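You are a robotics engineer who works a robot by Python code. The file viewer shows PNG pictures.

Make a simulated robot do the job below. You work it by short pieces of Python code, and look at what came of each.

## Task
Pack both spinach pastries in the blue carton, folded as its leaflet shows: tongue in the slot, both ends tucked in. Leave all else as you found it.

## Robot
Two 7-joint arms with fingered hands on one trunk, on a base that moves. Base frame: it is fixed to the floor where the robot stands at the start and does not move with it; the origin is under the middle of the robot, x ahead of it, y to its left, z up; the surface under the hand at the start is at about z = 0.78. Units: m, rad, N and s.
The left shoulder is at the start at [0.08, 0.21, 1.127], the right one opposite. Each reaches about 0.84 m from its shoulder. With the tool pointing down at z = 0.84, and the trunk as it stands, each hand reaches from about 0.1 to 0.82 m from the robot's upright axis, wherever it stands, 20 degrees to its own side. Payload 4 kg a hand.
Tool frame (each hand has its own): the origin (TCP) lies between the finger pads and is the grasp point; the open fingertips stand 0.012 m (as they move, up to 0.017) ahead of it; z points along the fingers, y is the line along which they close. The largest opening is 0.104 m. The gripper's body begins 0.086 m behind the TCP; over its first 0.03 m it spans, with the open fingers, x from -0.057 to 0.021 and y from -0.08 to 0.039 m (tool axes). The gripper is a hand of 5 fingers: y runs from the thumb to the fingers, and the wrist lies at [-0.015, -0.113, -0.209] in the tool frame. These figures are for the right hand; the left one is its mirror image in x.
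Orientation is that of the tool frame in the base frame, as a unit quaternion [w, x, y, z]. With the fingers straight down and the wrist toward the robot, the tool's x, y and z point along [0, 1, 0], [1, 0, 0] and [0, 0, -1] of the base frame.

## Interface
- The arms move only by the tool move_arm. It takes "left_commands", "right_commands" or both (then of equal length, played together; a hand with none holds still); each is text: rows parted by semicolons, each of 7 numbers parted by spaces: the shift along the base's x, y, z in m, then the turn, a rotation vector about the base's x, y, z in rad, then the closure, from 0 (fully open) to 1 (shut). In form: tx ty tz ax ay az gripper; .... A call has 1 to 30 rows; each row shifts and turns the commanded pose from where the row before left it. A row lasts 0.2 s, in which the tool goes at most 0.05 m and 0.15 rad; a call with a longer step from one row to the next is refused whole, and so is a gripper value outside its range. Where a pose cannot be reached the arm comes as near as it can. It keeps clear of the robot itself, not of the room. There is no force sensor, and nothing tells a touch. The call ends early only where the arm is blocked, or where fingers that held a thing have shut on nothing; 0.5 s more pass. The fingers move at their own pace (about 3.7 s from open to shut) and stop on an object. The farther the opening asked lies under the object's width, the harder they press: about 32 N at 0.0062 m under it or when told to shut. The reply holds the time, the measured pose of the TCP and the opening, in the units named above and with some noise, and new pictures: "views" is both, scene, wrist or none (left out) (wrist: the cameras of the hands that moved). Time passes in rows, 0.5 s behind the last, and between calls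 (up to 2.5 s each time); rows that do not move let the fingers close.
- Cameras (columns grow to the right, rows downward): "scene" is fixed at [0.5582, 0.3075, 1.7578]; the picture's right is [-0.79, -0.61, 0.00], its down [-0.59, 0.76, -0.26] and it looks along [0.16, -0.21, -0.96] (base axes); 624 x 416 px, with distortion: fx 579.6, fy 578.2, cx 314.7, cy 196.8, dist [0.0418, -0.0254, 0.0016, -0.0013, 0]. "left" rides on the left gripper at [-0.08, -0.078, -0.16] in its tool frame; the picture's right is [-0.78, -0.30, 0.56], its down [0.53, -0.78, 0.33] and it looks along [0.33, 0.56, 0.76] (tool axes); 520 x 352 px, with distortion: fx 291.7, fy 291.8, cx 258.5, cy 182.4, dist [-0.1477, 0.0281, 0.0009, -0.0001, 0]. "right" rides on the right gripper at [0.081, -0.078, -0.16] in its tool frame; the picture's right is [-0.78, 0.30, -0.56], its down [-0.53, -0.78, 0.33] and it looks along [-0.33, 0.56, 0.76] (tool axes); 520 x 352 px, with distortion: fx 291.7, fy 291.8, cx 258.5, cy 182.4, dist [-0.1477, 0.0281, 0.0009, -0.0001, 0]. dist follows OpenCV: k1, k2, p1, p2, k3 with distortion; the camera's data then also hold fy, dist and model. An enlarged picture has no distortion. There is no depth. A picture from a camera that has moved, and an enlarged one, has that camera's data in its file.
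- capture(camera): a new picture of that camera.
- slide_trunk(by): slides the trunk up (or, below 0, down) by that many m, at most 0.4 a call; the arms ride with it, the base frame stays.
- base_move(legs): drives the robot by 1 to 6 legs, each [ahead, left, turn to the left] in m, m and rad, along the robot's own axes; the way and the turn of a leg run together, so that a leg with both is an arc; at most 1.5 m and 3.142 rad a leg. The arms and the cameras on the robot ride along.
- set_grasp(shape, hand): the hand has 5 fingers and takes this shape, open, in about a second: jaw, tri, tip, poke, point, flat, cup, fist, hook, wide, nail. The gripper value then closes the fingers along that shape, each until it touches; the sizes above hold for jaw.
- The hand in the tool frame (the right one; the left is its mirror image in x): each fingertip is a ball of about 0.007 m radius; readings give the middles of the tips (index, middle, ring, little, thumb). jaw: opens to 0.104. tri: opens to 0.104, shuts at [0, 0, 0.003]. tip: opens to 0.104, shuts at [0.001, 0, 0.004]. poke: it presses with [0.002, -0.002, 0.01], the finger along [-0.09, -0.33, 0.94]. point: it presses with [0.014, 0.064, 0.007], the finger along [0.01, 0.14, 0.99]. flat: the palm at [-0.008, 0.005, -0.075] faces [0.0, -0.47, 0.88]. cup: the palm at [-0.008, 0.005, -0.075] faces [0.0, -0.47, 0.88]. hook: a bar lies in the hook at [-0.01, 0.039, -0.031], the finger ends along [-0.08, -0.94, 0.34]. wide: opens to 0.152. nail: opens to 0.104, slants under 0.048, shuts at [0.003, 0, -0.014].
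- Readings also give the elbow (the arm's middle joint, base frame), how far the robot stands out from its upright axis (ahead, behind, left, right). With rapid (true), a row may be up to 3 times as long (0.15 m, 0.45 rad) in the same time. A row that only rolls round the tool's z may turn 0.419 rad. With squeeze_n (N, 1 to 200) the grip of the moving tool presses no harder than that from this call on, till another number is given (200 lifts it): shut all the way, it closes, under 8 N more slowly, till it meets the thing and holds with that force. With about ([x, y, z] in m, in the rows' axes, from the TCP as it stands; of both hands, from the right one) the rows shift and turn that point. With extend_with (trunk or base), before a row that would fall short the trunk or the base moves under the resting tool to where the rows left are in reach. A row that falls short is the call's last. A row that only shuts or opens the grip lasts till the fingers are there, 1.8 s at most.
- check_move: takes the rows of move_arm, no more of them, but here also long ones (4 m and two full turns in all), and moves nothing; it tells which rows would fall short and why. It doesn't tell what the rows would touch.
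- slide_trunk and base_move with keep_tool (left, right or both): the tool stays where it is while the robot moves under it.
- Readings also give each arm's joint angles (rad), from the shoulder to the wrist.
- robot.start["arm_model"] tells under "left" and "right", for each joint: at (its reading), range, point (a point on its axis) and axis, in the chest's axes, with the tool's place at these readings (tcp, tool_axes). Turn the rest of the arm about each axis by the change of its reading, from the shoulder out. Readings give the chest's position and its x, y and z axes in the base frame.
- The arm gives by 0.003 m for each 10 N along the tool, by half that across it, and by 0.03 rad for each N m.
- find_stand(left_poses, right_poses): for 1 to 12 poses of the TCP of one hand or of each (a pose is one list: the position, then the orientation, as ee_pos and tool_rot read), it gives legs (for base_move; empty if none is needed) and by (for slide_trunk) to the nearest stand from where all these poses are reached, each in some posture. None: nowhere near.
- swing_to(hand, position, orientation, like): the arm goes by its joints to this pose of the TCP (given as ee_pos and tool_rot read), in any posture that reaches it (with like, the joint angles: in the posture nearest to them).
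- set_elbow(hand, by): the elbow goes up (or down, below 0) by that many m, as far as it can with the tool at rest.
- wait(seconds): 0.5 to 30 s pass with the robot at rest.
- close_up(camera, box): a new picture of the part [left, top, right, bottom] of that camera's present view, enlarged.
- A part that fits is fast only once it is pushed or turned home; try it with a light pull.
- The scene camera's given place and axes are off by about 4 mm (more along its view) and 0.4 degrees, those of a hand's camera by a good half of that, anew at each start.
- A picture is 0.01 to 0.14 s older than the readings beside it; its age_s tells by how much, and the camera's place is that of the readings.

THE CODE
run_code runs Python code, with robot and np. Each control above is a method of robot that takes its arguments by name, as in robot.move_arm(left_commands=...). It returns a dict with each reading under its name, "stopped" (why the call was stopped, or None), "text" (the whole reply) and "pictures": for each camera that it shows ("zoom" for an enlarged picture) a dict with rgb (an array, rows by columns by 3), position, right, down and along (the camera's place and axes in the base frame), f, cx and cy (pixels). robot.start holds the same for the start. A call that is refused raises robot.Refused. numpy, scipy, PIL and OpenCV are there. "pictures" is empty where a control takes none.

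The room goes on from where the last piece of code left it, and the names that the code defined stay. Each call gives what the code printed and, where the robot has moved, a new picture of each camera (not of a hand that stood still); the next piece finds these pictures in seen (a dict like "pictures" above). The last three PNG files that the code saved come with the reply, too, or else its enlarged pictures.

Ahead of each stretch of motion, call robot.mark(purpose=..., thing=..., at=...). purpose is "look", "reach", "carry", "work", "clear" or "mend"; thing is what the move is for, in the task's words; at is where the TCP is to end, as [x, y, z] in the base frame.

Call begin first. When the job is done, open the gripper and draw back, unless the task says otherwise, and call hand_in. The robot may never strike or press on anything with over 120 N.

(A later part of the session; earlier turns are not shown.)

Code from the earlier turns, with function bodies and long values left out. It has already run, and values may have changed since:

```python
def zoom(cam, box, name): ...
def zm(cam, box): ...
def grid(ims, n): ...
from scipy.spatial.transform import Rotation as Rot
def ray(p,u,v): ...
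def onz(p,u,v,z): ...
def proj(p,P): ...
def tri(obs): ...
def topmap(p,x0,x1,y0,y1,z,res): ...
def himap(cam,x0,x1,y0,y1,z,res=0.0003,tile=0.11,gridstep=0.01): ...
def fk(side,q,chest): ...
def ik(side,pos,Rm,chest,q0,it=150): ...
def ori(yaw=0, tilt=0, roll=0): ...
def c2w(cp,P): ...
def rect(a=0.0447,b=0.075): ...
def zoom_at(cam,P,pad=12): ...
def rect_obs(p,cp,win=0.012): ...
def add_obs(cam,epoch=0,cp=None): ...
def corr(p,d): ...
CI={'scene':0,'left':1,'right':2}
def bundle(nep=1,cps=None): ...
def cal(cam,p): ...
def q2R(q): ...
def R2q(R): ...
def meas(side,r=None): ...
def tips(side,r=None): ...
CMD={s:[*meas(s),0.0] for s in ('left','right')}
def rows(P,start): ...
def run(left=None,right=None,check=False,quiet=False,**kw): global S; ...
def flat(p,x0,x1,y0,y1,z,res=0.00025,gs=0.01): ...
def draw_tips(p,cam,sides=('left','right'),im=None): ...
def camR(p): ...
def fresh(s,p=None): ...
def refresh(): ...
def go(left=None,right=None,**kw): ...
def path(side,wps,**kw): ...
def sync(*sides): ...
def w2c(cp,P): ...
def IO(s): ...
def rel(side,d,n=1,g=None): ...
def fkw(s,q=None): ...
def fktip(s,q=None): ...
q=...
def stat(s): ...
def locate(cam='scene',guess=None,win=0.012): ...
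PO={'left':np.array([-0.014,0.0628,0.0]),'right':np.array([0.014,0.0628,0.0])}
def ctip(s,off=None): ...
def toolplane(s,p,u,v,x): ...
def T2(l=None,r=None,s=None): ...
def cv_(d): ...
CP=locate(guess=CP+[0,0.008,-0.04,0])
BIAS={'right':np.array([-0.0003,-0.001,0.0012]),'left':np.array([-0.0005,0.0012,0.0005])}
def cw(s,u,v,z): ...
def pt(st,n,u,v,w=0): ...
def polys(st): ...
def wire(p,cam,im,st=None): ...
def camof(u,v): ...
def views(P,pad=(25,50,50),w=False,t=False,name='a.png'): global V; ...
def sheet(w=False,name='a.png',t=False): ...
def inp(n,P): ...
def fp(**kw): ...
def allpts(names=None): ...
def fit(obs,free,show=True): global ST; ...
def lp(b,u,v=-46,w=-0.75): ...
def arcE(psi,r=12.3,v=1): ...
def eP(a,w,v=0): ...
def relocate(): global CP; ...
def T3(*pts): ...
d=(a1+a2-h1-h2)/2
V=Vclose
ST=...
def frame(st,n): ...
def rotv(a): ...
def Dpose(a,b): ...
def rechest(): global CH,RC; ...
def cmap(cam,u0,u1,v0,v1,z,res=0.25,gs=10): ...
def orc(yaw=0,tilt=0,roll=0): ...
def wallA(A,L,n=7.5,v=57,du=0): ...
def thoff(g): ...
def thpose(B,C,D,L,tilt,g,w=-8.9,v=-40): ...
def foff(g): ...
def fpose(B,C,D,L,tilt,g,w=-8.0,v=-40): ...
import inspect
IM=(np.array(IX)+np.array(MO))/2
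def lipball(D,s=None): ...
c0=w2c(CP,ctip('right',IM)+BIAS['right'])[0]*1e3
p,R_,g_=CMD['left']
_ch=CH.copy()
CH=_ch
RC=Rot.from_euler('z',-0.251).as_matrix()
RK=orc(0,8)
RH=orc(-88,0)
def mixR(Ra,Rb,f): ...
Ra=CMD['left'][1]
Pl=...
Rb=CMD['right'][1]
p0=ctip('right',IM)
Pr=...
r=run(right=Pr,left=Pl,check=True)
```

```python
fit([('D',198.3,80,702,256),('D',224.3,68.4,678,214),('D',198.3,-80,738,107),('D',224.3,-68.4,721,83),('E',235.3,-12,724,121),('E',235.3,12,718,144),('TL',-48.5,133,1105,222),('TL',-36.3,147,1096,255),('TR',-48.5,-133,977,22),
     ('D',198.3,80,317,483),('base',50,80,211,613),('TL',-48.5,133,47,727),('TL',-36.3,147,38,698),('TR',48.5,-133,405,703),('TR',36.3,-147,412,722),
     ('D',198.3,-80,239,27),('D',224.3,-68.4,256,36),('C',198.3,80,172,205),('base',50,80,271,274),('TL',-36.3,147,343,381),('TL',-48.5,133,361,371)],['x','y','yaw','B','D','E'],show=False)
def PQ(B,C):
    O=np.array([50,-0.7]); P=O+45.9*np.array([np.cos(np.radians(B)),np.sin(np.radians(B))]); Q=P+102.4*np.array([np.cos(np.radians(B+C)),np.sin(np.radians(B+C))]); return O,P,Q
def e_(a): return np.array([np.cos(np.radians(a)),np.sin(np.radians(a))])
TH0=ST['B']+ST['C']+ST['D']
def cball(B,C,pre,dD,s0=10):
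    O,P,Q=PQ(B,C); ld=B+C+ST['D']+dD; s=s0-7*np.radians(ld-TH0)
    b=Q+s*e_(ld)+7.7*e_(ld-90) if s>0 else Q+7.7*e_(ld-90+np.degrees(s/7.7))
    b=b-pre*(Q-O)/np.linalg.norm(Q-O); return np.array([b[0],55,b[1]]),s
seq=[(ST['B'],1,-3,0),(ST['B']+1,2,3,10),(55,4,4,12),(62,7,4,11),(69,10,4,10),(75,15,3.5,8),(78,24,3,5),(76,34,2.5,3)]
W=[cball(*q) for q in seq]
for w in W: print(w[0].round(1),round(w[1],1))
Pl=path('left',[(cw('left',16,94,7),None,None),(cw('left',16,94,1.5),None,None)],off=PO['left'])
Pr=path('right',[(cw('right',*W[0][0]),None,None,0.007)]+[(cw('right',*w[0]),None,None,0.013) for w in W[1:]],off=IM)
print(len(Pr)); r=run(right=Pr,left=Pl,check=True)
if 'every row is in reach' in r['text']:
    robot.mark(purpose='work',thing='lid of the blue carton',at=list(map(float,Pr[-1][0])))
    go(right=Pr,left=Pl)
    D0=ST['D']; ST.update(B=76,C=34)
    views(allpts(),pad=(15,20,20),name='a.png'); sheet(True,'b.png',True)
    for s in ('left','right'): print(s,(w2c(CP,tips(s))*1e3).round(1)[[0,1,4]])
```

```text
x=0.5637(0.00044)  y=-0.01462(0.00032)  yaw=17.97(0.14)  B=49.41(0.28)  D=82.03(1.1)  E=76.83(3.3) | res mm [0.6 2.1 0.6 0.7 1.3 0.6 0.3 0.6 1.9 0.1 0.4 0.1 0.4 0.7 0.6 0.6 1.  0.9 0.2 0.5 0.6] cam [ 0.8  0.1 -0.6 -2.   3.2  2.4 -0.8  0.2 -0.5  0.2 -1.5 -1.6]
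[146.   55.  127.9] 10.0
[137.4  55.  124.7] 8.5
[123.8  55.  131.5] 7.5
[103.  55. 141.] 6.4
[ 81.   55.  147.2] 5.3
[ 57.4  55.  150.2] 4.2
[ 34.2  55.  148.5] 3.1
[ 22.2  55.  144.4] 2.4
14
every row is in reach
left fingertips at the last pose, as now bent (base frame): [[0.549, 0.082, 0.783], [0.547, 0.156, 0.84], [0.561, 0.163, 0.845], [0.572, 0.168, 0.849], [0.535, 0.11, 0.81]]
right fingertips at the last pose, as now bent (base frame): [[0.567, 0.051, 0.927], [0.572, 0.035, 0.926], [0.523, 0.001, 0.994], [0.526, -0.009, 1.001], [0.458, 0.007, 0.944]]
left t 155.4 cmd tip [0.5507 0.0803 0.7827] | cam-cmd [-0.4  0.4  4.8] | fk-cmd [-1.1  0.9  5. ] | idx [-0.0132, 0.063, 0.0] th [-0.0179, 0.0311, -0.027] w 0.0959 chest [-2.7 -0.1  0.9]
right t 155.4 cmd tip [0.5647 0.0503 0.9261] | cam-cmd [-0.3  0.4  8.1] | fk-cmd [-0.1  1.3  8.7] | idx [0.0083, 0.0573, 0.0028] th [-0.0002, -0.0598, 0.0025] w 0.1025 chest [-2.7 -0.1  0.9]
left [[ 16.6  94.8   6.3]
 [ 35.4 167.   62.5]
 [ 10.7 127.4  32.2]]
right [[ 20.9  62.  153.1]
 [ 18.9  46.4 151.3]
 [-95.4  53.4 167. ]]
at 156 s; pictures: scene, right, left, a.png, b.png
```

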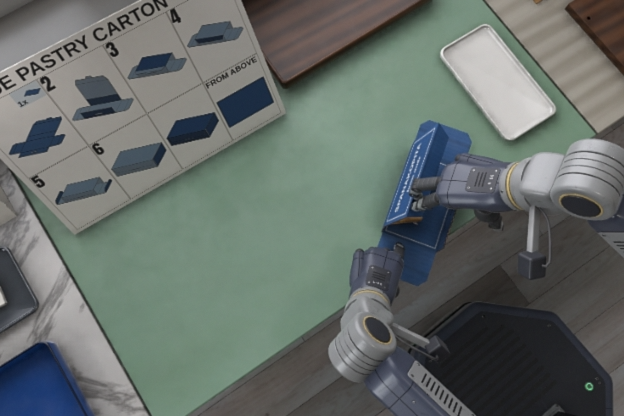

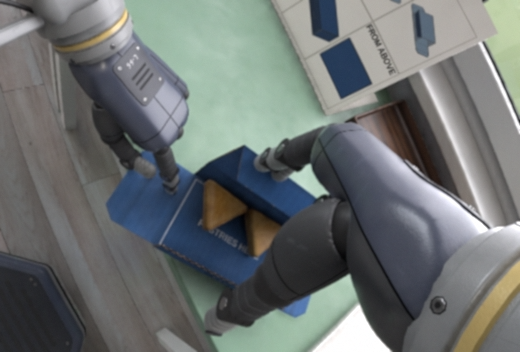

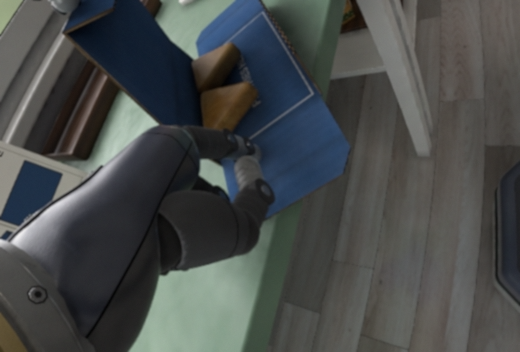

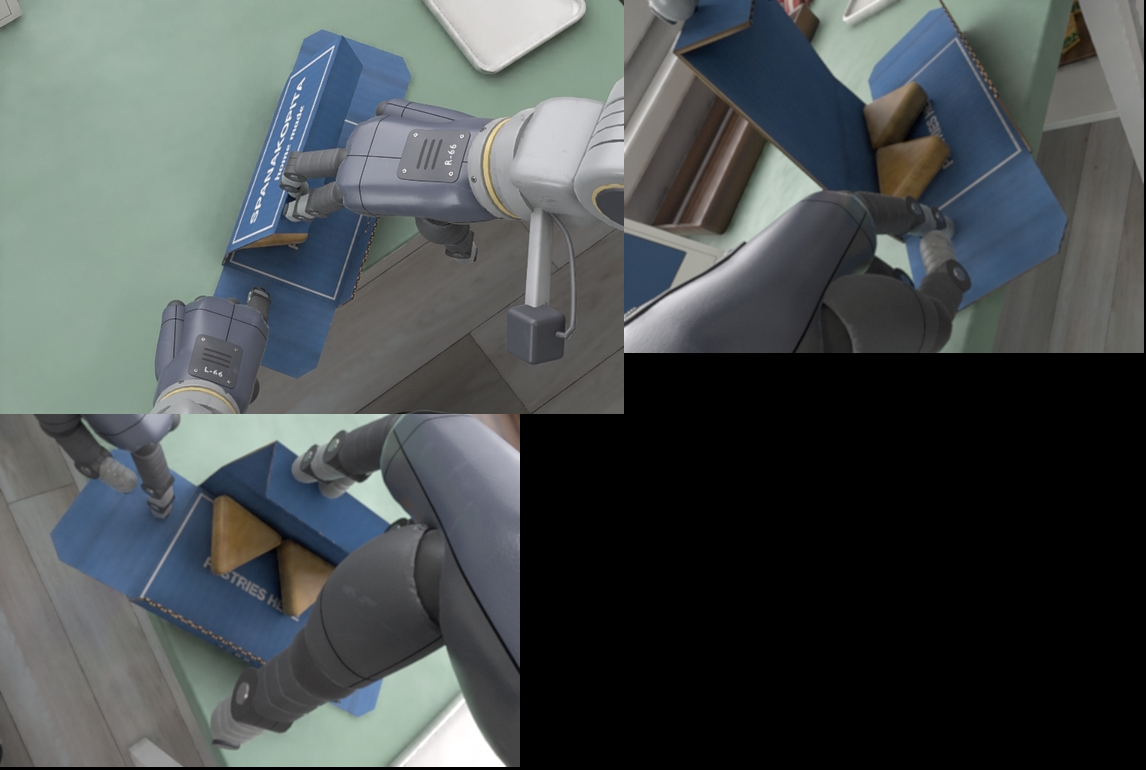

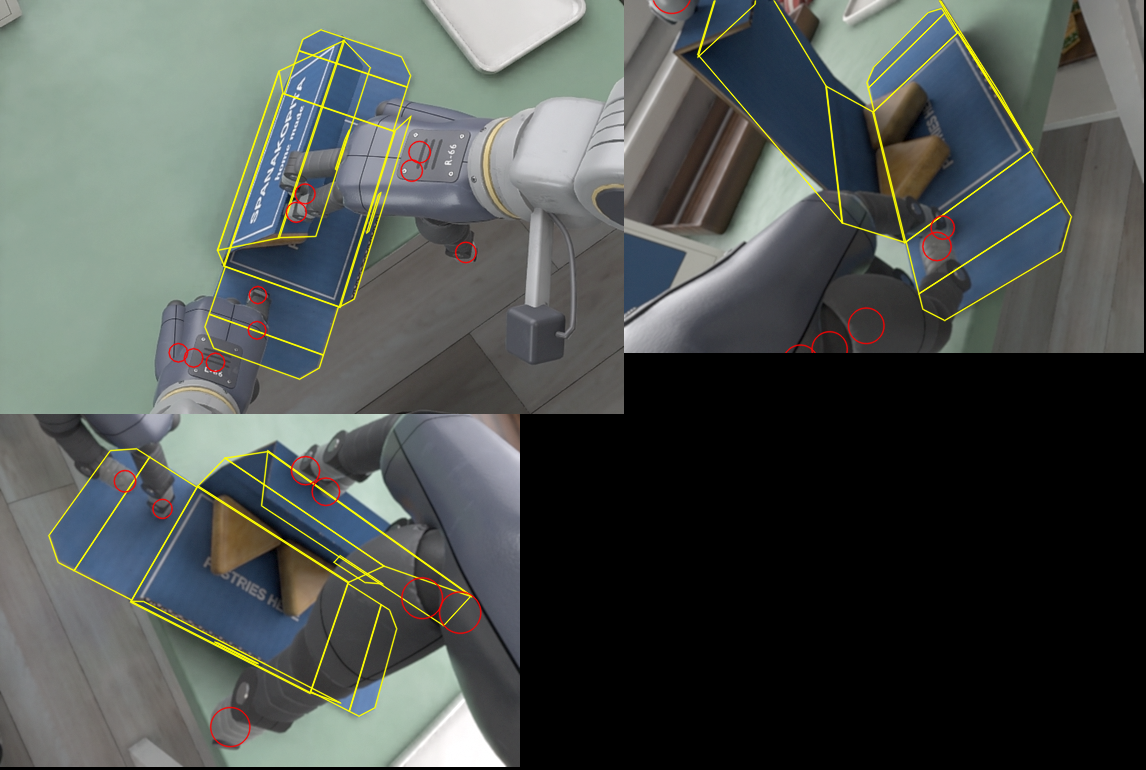

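```python
ST.update(B=88,C=16,D=100)
fit([('D',198.3,80,675,52),('D',224.3,68.4,750,26),('TL',-48.5,133,1066,217),('TL',-36.3,147,1058,252),('TR',-48.5,-133,942,9),
     ('D',198.3,80,277,440),('D',224.3,68.4,266,497),('B',95.9,80,217,466),('base',50,80,199,486),('TL',-48.5,133,60,561),('TL',-36.3,147,51,535),('TR',-48.5,-133,360,716),
     ('D',198.3,-80,344,36),('D',224.3,-68.4,363,66),('B',95.9,80,227,250),('base',50,80,224,266),('TL',-36.3,147,300,379),('TL',-48.5,133,319,369),('TR',36.3,-147,322,30),('D',224.3,68.4,308,234)],['x','y','yaw','B','C','D'])
print(inp('D',tips('right')[:2]))
```

```text
x=0.5627(0.00032)  y=-0.01518(0.00027)  yaw=17.6(0.12)  B=86.66(0.72)  C=16.69(1)  D=107.2(1.3) | res mm [0.6 0.6 0.7 0.5 0.6 1.1 0.9 3.1 0.6 0.7 0.6 0.3 1.1 0.1 2.3 0.8 0.6 1.1 0.8 0.5] cam [ 2.   0.  -0.4  3.9 -1.2 -1.4 -0.9  1.2 -0.7 -0.1  0.7  5.9]
[[200.5  62.3 -11.7]
 [203.1  46.8 -11.1]]
at 156 s; pictures: b.png
```

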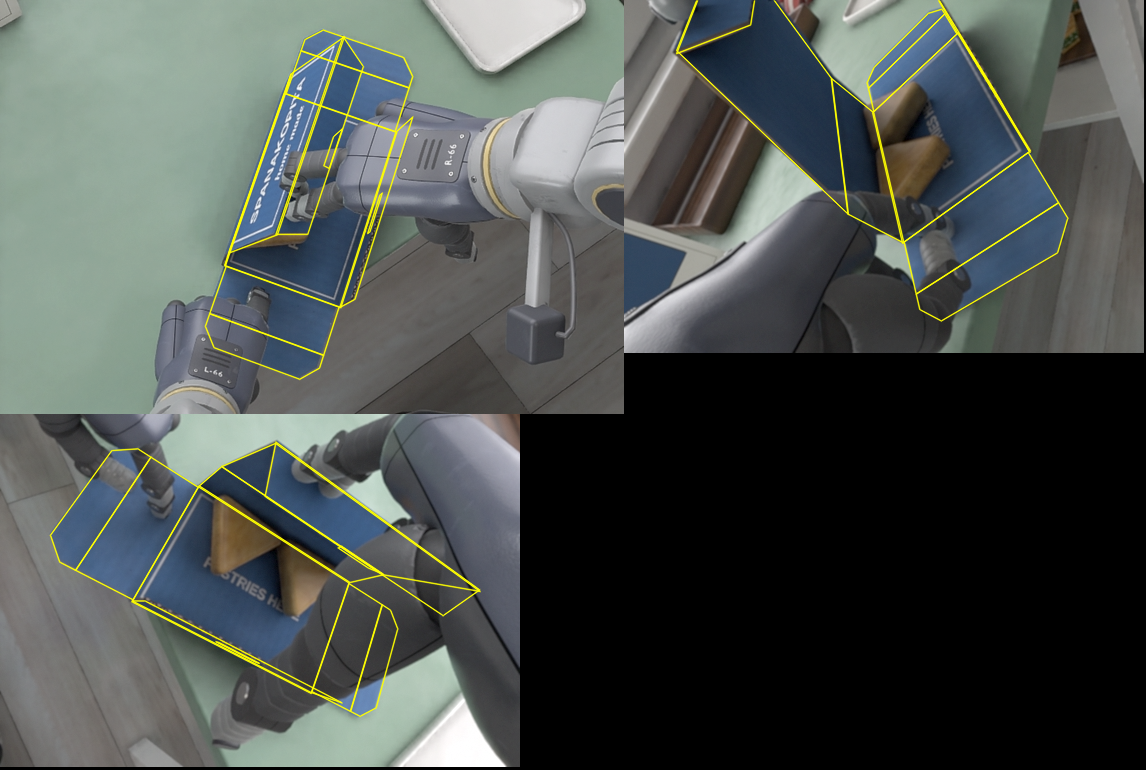

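```python
ST['D']=D0
seq=[(74,42,2.5,3),(71,50,2,2),(66,60,2,1),(60,72,2,0),(53,84,2,0),(46,96,2,0)]
W=[cball(*q) for q in seq]
for w in W: print(w[0].round(1),round(w[1],1))
Pr=path('right',[(cw('right',*w[0]),None,None,0.007) for w in W],off=IM)
print(len(Pr)); r=run(right=Pr,check=True)
if 'every row is in reach' in r['text']:
    robot.mark(purpose='work',thing='lid of the blue carton',at=list(map(float,Pr[-1][0])))
    go(right=Pr)
    ST.update(B=46,C=96)
    views(allpts(),pad=(15,20,20),name='a.png'); sheet(True,'b.png',True)
    for s in ('left','right'): print(s,(w2c(CP,tips(s))*1e3).round(1)[[0,1,4]])
```

```text
[ 14.1  55.  139.6] 1.6
[  8.5  55.  135. ] 1.1
[  4.8  55.  128.6] 0.6
[  0.8  55.  119.7] 0.0
[ -0.8  55.  110.3] -0.6
[-2.3 55.  99.9] -1.2
12
every row is in reach
right fingertips at the last pose, as now bent (base frame): [[0.541, 0.042, 0.883], [0.549, 0.027, 0.881], [0.498, -0.006, 0.949], [0.502, -0.017, 0.956], [0.433, -0.001, 0.9]]
right t 158.7 cmd tip [0.5408 0.0423 0.8816] | cam-cmd [0.1 1.1 3.2] | fk-cmd [-0.9  1.   3.4] | idx [0.0083, 0.0573, 0.0028] th [-0.0002, -0.0598, 0.0025] w 0.1031 chest [-0.3 -1.4  0.9]
left [[ 16.6  94.6   6. ]
 [ 35.7 167.2  62. ]
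 [ 11.2 127.4  31.7]]
right [[  -3.1   62.4  103.5]
 [  -0.5   45.4  101.9]
 [-119.1   53.2  119.5]]
at 159 s; pictures: scene, right, left, a.png, b.png
```

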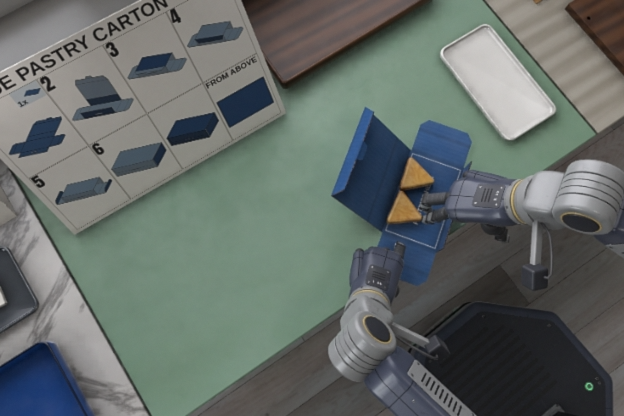

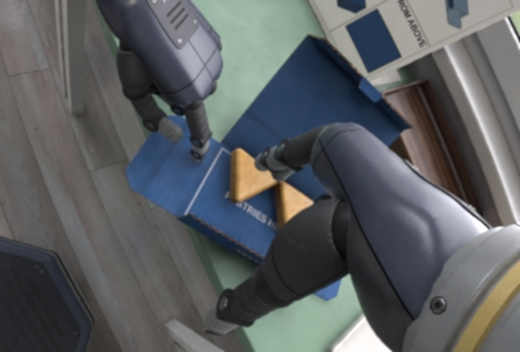

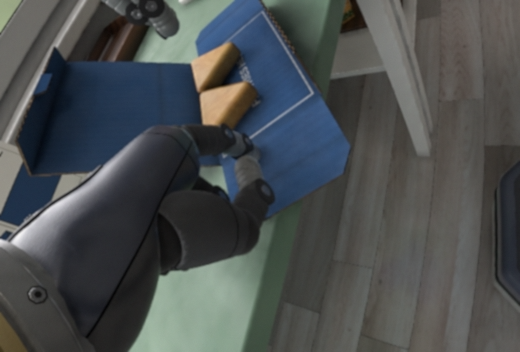

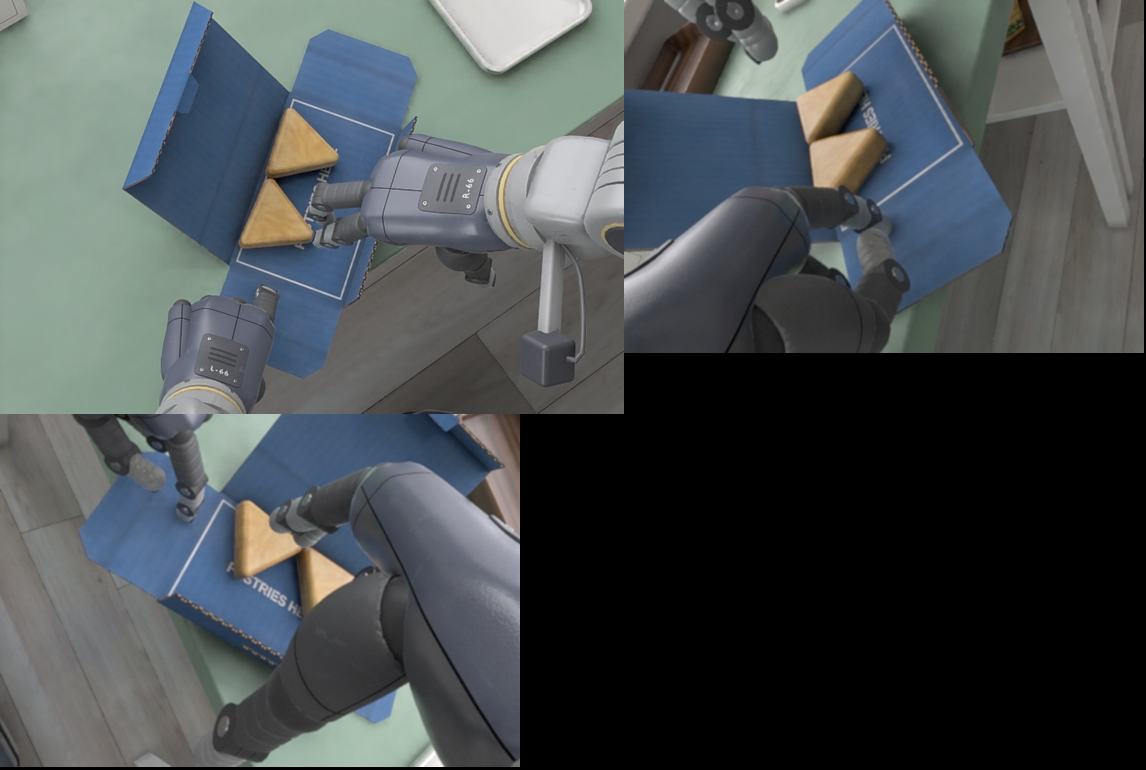

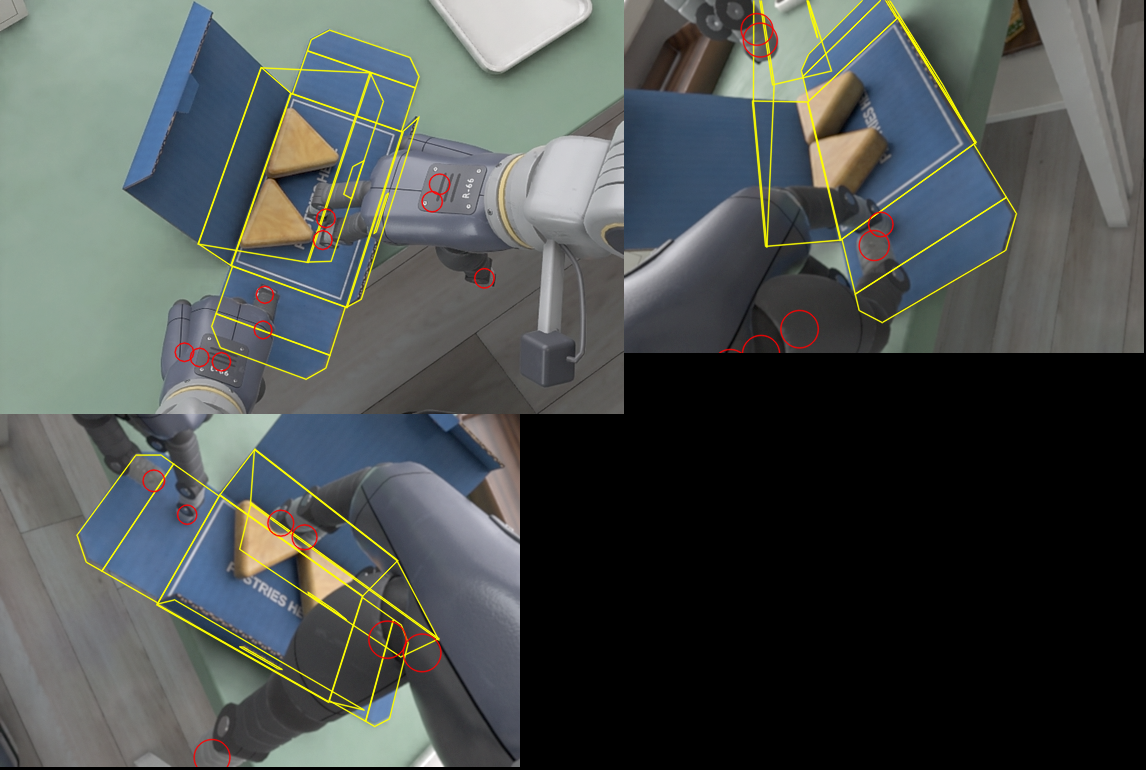

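```python
robot.mark(purpose='mend',thing='lid of the blue carton',at=list(map(float,CMD['right'][0])))
S=robot.set_grasp(shape='flat',hand='right'); refresh(); CMD['right'][2]=0
print(S['right_fingertips'])
ST.update(B=49.4,C=2,D=82)
views(np.vstack([allpts(),tips('right'),CMD['right'][0]+CMD['right'][1]@np.array([0,-0.05,-0.13])]),pad=(15,20,20),name='a.png'); sheet(True,'b.png',True)
for s in ('left','right'): print(s,(w2c(CP,tips(s))*1e3).round(1))
```

```text
[[0.0113, 0.093, -0.0204], [-0.0105, 0.1019, -0.0149], [-0.0323, 0.0891, -0.0148], [-0.0557, 0.0696, -0.03], [0.0467, 0.0521, -0.0451]]
left [[ 16.4  94.7   6.6]
 [ 35.3 167.5  62.5]
 [ 51.9 170.8  66.9]
 [ 64.1 171.9  71.4]
 [ 10.9 127.6  32.3]]
right [[ 35.4  65.5 121.6]
 [ 43.6  43.7 114.9]
 [ 31.   21.8 116.5]
 [ 13.8  -1.7 134.1]
 [ -2.  100.6 151.7]]
at 160 s; pictures: scene, right, left, a.png, b.png
```

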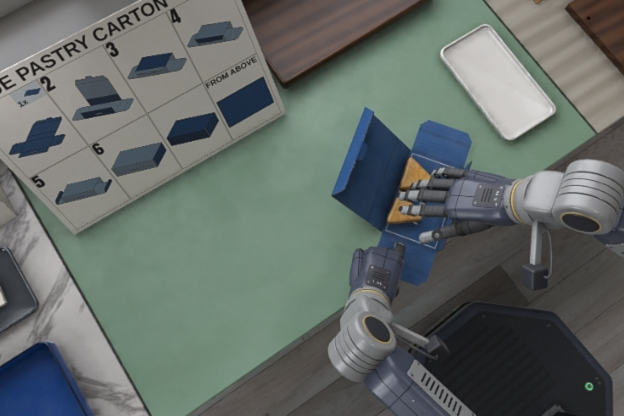

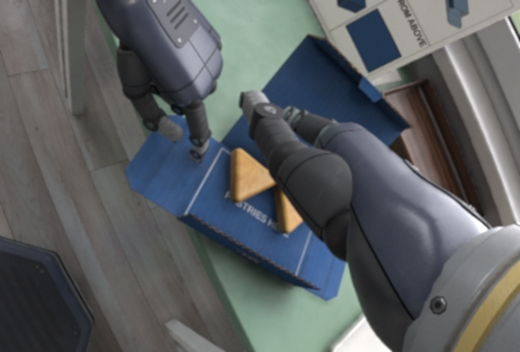

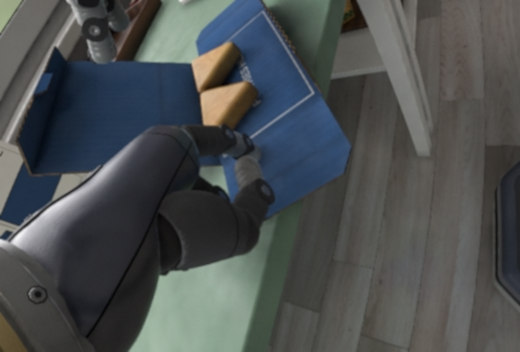

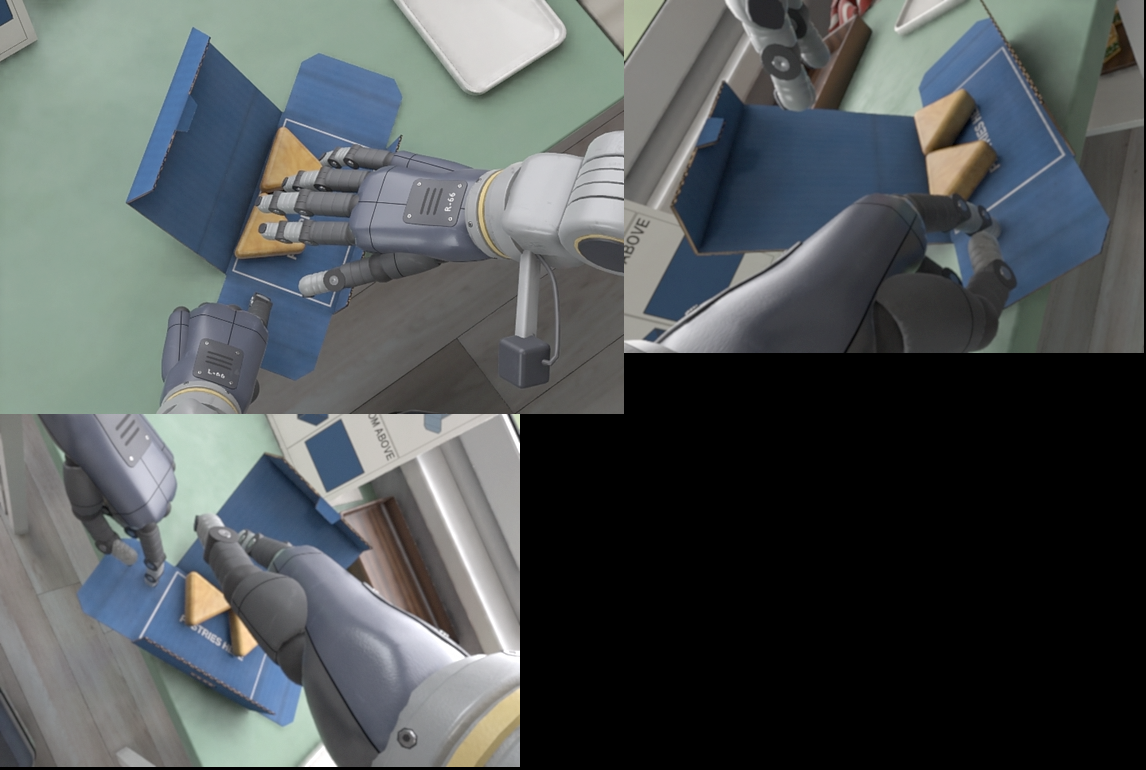

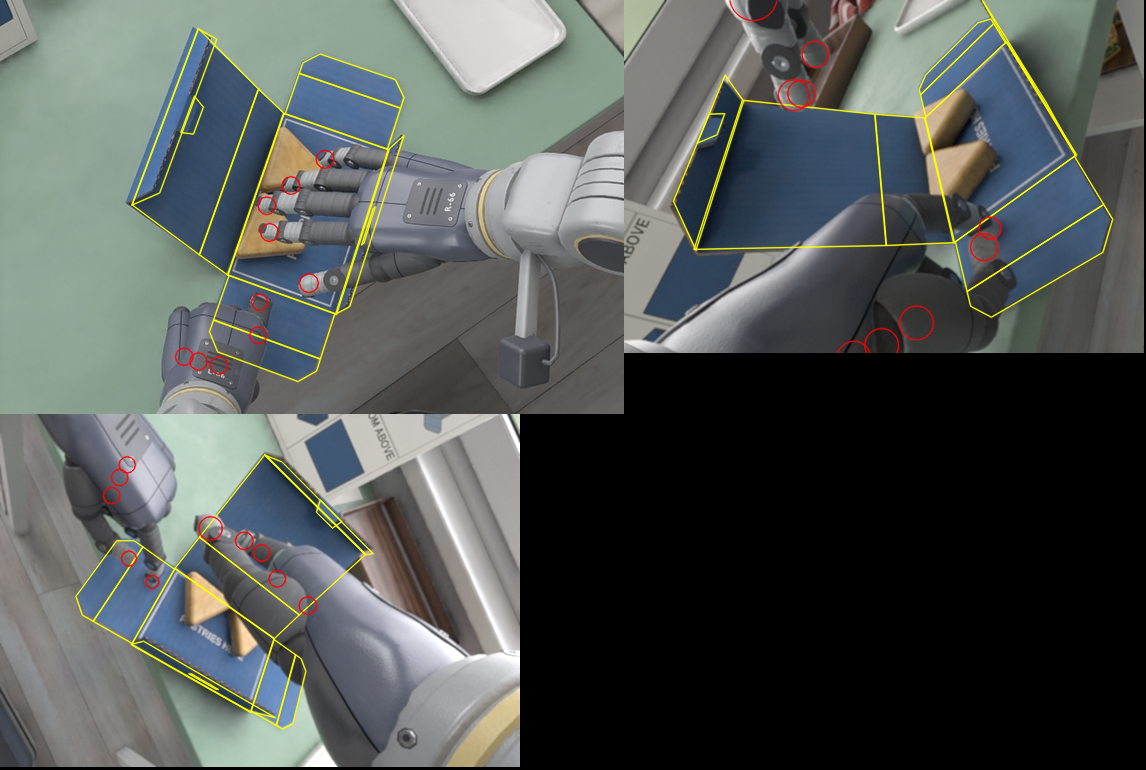

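```python
fit([('D',198.3,80,694,252),('D',224.3,68.4,671,208),('D',198.3,-80,743,106),('D',224.3,-68.4,725,80),('TL',-48.5,133,1109,220),('TL',-36.3,147,1101,253),('TR',-48.5,-133,987,19),
     ('D',198.3,80,265,453),('D',198.3,-80,361,559),('base',50,80,177,567),('TL',-48.5,133,85,617),('TL',-36.3,147,79,594),('TR',-48.5,-133,283,725),
     ('D',198.3,-80,193,28),('D',224.3,-68.4,211,37),('C',198.3,80,127,202),('base',50,80,225,273),('TL',-36.3,147,296,381),('TL',-48.5,133,314,371),('TR',36.3,-147,319,53),('TR',-36.3,-147,394,79)],['x','y','yaw','B','D'],show=False)
Tt=tips('right')
views(np.vstack([Tt[:4],Tt[:4]+CMD['right'][1]@np.array([0,-0.05,-0.04])]),pad=(8,15,20),name='a.png',t=True)
```

```text
x=0.5642(0.00028)  y=-0.01484(0.00028)  yaw=17.51(0.095)  B=48.25(0.22)  D=82.52(1.1) | res mm [1.5 0.9 0.6 1.1 0.3 0.9 1.4 3.4 5.7 1.1 2.8 1.3 2.9 0.5 0.7 0.7 0.5 0.7 1.  0.6 0.3] cam [ 0.5  0.7  0.8  2.3 -1.   3.1 -2.9 -2.6 -3.  -5.2  6.7 -3. ]
at 160 s; pictures: a.png
```

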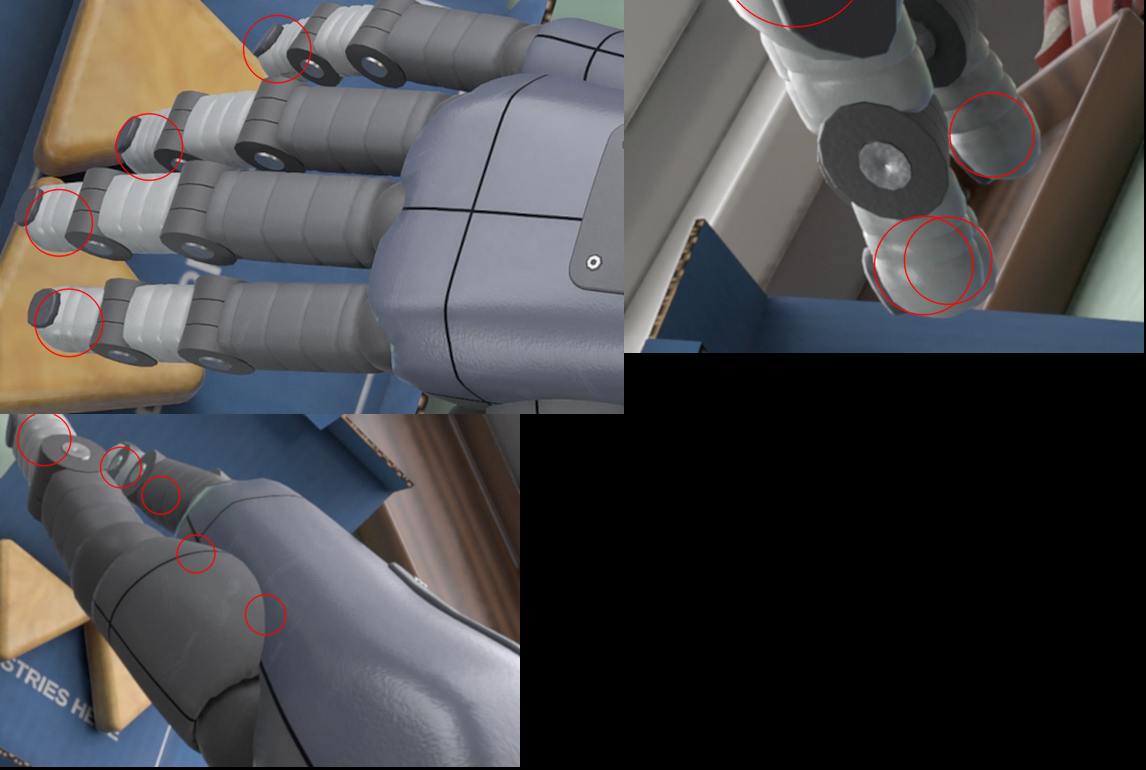

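```python
pT,RT_=CMD['right'][0]+BIAS['right'],CMD['right'][1]
def tl(X): return RT_.T@(X-pT)
def an(t): d=np.array([t[1]-0.005,t[2]+0.075]); return np.array([t[0],d@[0.883,0.469],d@[-0.469,0.883]])*1e3
X=T3((123,355),(886,165),(120,462)); print('DIP',an(tl(X)))
X=T3((213,364),(141,472)); print('PIP',an(tl(X)))
print([an(t).round(1) for t in S['right_fingertips']])
q=cal('scene',V['scene'])
def ray(q,a,b): 
    d=np.array(q['along'])+(a-q['cx'])/q['f']*np.array(q['right'])+(b-q['cy'])/q['f']*np.array(q['down']); return np.array(q['position']),d/np.linalg.norm(d)
for nm,a,b,x in (('iDIP',123,355,.018),('iPIP',213,364,.018),('mDIP',97,249,-.004),('mPIP',197,248,-.003),('rDIP',180,162,-.025),('rPIP',267,160,-.023),('lDIP',313,68,-.048),('lPIP',376,66,-.046)):
    o,d=ray(q,a,b); o=tl(o); d=RT_.T@d; print(nm,an(o+d*(x-o[0])/d[0]).round(1))
print(an(d+np.array([0,0.005,-0.075])))
```

```text
[0.5641 0.0601 0.9146] [0.5 1.  1.3]
DIP [17.1532 85.8862  1.9706]
Traceback (most recent call last):
  File "code111", line 5, in <module>
    X=T3((213,364),(141,472)); print('PIP',an(tl(X)))
  File "code64", line 5, in T3
    c,a,b=camof(u,v); obs.append((cal(c,V[c]),a,b))
                                  ~~~^^^^^^^^
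  File "code12", line 2, in cal
    def cal(cam,p): return corr(p,X[6*CI[cam]:6*CI[cam]+6])
                           ~~~~^^^^^^^^^^^^^^^^^^^^^^^^^^^^
  File "code9", line 42, in corr
    B=A@Rot.from_rotvec(d[3:6]).as_matrix(); q=dict(p)
        ~~~~~~~~~~~~~~~^^^^^^^^
ValueError: Expected `rot_vec` to have shape (3,) or (N, 3), got (0,)
at 160 s; pictures: none, as the robot has not moved
```

```python
from scipy.optimize import OptimizeResult
for k,v in list(globals().items()):
    if isinstance(v,OptimizeResult): print('OPT',k,v.x.shape,(v.x[:18]*1e3).round(2))
    elif isinstance(v,np.ndarray) and v.ndim==1 and len(v)>=12: print('ARR',k,v.shape,(v[:18]*1e3).round(2))
    elif isinstance(v,dict) and 'along' in v: print('CAM',k,np.array(v['position']).round(5))
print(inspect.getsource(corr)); print(CI)
import linecache
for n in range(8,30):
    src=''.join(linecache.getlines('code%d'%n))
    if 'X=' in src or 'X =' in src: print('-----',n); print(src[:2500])
```

```text
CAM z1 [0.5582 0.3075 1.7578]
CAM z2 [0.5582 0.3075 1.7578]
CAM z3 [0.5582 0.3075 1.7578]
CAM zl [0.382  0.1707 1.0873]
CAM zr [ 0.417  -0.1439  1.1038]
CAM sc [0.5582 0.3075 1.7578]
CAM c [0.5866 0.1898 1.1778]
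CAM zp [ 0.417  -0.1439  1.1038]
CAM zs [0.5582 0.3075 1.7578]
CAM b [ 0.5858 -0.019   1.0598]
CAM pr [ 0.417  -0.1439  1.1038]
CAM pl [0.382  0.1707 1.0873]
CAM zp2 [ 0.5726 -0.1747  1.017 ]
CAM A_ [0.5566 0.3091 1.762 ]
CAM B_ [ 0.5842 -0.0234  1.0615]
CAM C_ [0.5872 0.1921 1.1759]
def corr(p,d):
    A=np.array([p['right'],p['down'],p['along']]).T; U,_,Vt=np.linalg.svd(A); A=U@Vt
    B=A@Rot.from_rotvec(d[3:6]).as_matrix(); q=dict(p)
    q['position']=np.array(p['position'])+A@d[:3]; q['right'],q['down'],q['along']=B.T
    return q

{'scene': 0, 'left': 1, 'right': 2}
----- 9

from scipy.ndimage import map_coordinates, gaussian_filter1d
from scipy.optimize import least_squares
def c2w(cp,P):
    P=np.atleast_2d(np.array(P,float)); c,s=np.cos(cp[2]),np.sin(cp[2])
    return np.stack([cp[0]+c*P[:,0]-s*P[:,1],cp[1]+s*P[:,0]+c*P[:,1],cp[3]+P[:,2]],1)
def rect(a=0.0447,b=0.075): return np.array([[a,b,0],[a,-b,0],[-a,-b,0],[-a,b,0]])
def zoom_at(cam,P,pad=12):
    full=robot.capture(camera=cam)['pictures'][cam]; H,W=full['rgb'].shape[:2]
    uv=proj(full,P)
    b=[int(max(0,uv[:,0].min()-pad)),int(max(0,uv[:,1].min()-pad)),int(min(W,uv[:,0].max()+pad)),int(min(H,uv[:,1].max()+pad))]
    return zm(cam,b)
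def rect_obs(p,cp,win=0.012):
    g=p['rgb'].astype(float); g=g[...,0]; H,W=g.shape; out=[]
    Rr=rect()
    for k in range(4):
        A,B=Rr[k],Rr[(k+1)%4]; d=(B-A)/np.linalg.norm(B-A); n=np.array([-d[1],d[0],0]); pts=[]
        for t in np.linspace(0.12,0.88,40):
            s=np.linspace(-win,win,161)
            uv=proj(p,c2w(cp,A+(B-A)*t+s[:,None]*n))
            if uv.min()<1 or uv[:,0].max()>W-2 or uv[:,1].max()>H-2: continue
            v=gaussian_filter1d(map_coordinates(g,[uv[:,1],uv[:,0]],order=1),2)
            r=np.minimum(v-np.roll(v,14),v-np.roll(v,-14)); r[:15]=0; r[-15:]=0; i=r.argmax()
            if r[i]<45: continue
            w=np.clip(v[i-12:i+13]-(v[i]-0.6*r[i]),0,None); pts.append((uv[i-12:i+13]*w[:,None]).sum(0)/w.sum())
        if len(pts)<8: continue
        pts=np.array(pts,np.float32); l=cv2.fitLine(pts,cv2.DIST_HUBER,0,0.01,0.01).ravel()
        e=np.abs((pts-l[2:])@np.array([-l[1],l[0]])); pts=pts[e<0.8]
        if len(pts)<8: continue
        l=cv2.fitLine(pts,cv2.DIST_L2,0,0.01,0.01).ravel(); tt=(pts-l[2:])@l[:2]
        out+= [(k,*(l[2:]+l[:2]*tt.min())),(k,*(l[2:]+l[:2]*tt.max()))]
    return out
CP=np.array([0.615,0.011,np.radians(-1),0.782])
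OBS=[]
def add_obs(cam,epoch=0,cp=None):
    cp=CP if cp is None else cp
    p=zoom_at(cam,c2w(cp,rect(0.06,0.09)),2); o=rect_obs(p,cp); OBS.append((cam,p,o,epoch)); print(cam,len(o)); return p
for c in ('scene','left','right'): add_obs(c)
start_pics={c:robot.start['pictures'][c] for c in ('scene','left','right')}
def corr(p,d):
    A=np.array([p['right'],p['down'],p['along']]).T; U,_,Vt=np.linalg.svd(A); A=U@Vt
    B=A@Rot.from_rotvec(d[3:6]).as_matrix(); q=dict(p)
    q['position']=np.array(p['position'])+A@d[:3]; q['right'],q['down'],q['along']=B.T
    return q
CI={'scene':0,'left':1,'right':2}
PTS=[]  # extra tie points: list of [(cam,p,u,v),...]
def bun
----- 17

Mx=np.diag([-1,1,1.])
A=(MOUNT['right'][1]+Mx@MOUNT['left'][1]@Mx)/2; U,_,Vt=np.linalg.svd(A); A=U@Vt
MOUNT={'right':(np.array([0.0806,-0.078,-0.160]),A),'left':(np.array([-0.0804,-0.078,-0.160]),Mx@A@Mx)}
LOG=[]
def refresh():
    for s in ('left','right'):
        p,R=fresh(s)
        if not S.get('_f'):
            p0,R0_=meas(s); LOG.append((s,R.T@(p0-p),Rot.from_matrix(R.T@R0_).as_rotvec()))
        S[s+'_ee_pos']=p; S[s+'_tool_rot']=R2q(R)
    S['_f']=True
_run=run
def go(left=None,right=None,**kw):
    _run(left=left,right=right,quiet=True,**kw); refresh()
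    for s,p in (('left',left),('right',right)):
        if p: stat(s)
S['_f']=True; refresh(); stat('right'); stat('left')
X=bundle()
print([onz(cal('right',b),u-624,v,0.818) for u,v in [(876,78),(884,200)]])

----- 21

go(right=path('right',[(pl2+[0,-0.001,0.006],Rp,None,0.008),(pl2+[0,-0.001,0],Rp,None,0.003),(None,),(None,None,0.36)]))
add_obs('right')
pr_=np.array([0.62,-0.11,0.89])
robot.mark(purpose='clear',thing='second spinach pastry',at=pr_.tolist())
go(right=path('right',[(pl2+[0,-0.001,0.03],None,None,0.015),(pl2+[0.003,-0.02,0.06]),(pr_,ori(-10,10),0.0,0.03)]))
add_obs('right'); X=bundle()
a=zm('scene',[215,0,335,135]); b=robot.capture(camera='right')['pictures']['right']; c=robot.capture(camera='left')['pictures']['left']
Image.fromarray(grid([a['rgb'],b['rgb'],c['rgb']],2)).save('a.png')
at 160 s; pictures: none, as the robot has not moved
```

```python
X=bundle(cps=[np.array([0.615,0.011,np.radians(-1),0.782])]); X_SAVED=X.copy()
print(cal('scene',V['scene'])['position'])
print('DIP',an(tl(T3((123,355),(886,165),(120,462)))))
print('PIP',an(tl(T3((213,364),(141,472)))))
print([an(t).round(1) for t in S['right_fingertips']])
def _j():
    q=cal('scene',V['scene'])
    for nm,a,b,x in (('iDIP',123,355,.0172),('iPIP',213,364,.0172),('mDIP',97,249,-.0045),('mPIP',197,248,-.0035),('rDIP',180,162,-.0255),('rPIP',267,160,-.0235),('lDIP',313,68,-.048),('lPIP',376,66,-.046)):
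        d=np.array(q['along'])+(a-q['cx'])/q['f']*np.array(q['right'])+(b-q['cy'])/q['f']*np.array(q['down'])
        o=tl(np.array(q['position'])); d=RT_.T@d; print(nm,an(o+d*(x-o[0])/d[0]).round(1))
    print(an(d/1e3+np.array([0,0.005,-0.075])))
_j()
```

```text
cost 14.43842810286717 
cams [[ 0.0003  0.001  -0.0047 -0.0024  0.0028 -0.0021]
 [-0.0009  0.0014  0.0025 -0.0009 -0.0035  0.0028]
 [ 0.0024  0.0018 -0.0014 -0.0001  0.0016  0.0001]] 
z,a,b,poses [ 0.7812  0.0446  0.075   0.612   0.0118 -0.016 ] 
sd [0.0013 0.0001 0.0002 0.0013 0.0013 0.0019]
[0.5566 0.3091 1.762 ]
[0.5642 0.0605 0.9153] [0.7 0.6 0.7]
DIP [17.4196 85.6952  1.333 ]
[0.5483 0.0566 0.9359] [0.2 0.2]
PIP [18.5736 60.3614 -5.7787]
[array([ 11.3, 103.3,   6.9]), array([-10.5, 113.7,   7.6]), array([-32.3, 102.5,  13.7]), array([-55.7,  78.1,   9.4]), array([46.7, 55.6,  4.3])]
iDIP [17.2 85.5  2.3]
iPIP [17.2 63.2 -0.9]
mDIP [-4.5 99.   1.6]
mPIP [-3.5 69.6 -9.9]
rDIP [-25.5  86.1   0.6]
rPIP [-23.5  59.8 -11.4]
lDIP [-48.   61.3  -2.8]
lPIP [-46.   42.7 -11.8]
[-0.3562  0.4694  0.8395]
at 160 s; pictures: none, as the robot has not moved
```

```python
ea=np.array([0,0.883,0.469]); en=np.array([0,-0.469,0.883]); ex=np.array([1.,0,0])
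f_c=ea*np.cos(np.radians(17))+en*np.sin(np.radians(17)); n_c=-ea*np.sin(np.radians(17))+en*np.cos(np.radians(17))
n_c=n_c*np.cos(np.radians(6))+ex*np.sin(np.radians(6)); f_c/=np.linalg.norm(f_c); n_c/=np.linalg.norm(n_c)
FO=np.array([0.0105,0.005,-0.075])+ea*0.067+en*(-0.004)+0.008*n_c
def w3(e): return cv_([e[0],0,e[1]])
def Rflat(phi):
    n=-w3(e_(phi)); f=w3(e_(phi-90)); return np.array([f,n,np.cross(f,n)]).T@np.array([f_c,n_c,np.cross(f_c,n_c)])
def qpt(B,C,pre,v=61):
    O,P,Q=PQ(B,C); b=Q+(0.7-pre)*(Q-O)/np.linalg.norm(Q-O); return cw('right',b[0],v,b[1])
Pr=path('right',[(cw('right',30,63,172),Rflat(41),None),(cw('right',70,61,184),None,None,.05),(cw('right',112,61,180),None,None,.05),(cw('right',146,61,153),None,None,.05),(cw('right',158,61,124),None,None)],off=FO)
seq=[(48.3,2,-4,41),(49,2.5,3,42),(55,4,5,47),(62,7,5,54),(69,10,6,62),(76,13,7,70),(80,18,9,77),(79,26,10,80)]
Pr+=path('right',[(qpt(B,C,pre),Rflat(ph),None,0.012) for B,C,pre,ph in seq],off=FO,start=Pr[-1])
RH2=orc(-88,-17)
Pl=path('left',[(ctip('left')+cv_([0,0.002,0]),RH2,None)],off=PO['left'])
print(len(Pr),w2c(CP,ctip('right',FO))*1e3); r=run(right=Pr,left=Pl,check=True)
if 'every row is in reach' in r['text']:
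    robot.mark(purpose='work',thing='lid of the blue carton',at=list(map(float,Pr[-1][0])))
    go(right=Pr,left=Pl)
    ST.update(B=80,C=22)
    views(allpts(),pad=(15,20,20),name='a.png'); sheet(True,'b.png',True)
    for s in ('left','right'): print(s,(w2c(CP,tips(s))*1e3).round(1))
```

```text
19 [[  4.0844  64.6405 143.7737]]
every row is in reach
left fingertips at the last pose, as now bent (base frame): [[0.549, 0.083, 0.784], [0.542, 0.17, 0.817], [0.556, 0.179, 0.821], [0.566, 0.185, 0.825], [0.532, 0.118, 0.799]]
right fingertips at the last pose, as now bent (base frame): [[0.615, 0.064, 0.917], [0.632, 0.048, 0.92], [0.629, 0.023, 0.915], [0.613, -0.007, 0.918], [0.558, 0.083, 0.91]]
left t 164.0 cmd tip [0.5507 0.082  0.7829] | cam-cmd [-0.9 -0.3  5.2] | fk-cmd [-1.5  0.8  5.8] | idx [-0.0127, 0.0634, 0.0] th [-0.0179, 0.0311, -0.027] w 0.0 chest [-1.5 -0.7  0.4]
right t 164.0 cmd tip [0.6133 0.0663 0.9229] | cam-cmd [-0.6  1.3  8.2] | fk-cmd [-0.3  0.3  9.5] | idx [0.0123, 0.0967, -0.0267] th [0.0394, 0.0561, -0.0472] w 0.096 chest [-1.5 -0.7  0.4]
left [[ 15.4  96.4   6.9]
 [ 33.1 182.4  39.4]
 [ 49.8 186.8  42.8]
 [ 61.9 189.   46.9]
 [  8.7 135.5  21.9]]
right [[ 71.1  64.  149.9]
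 [ 84.2  41.3 151.2]
 [ 75.5  19.  153.3]
 [ 49.6  -5.  154.4]
 [ 25.6  89.3 140.1]]
at 164 s; pictures: scene, right, left, a.png, b.png
```

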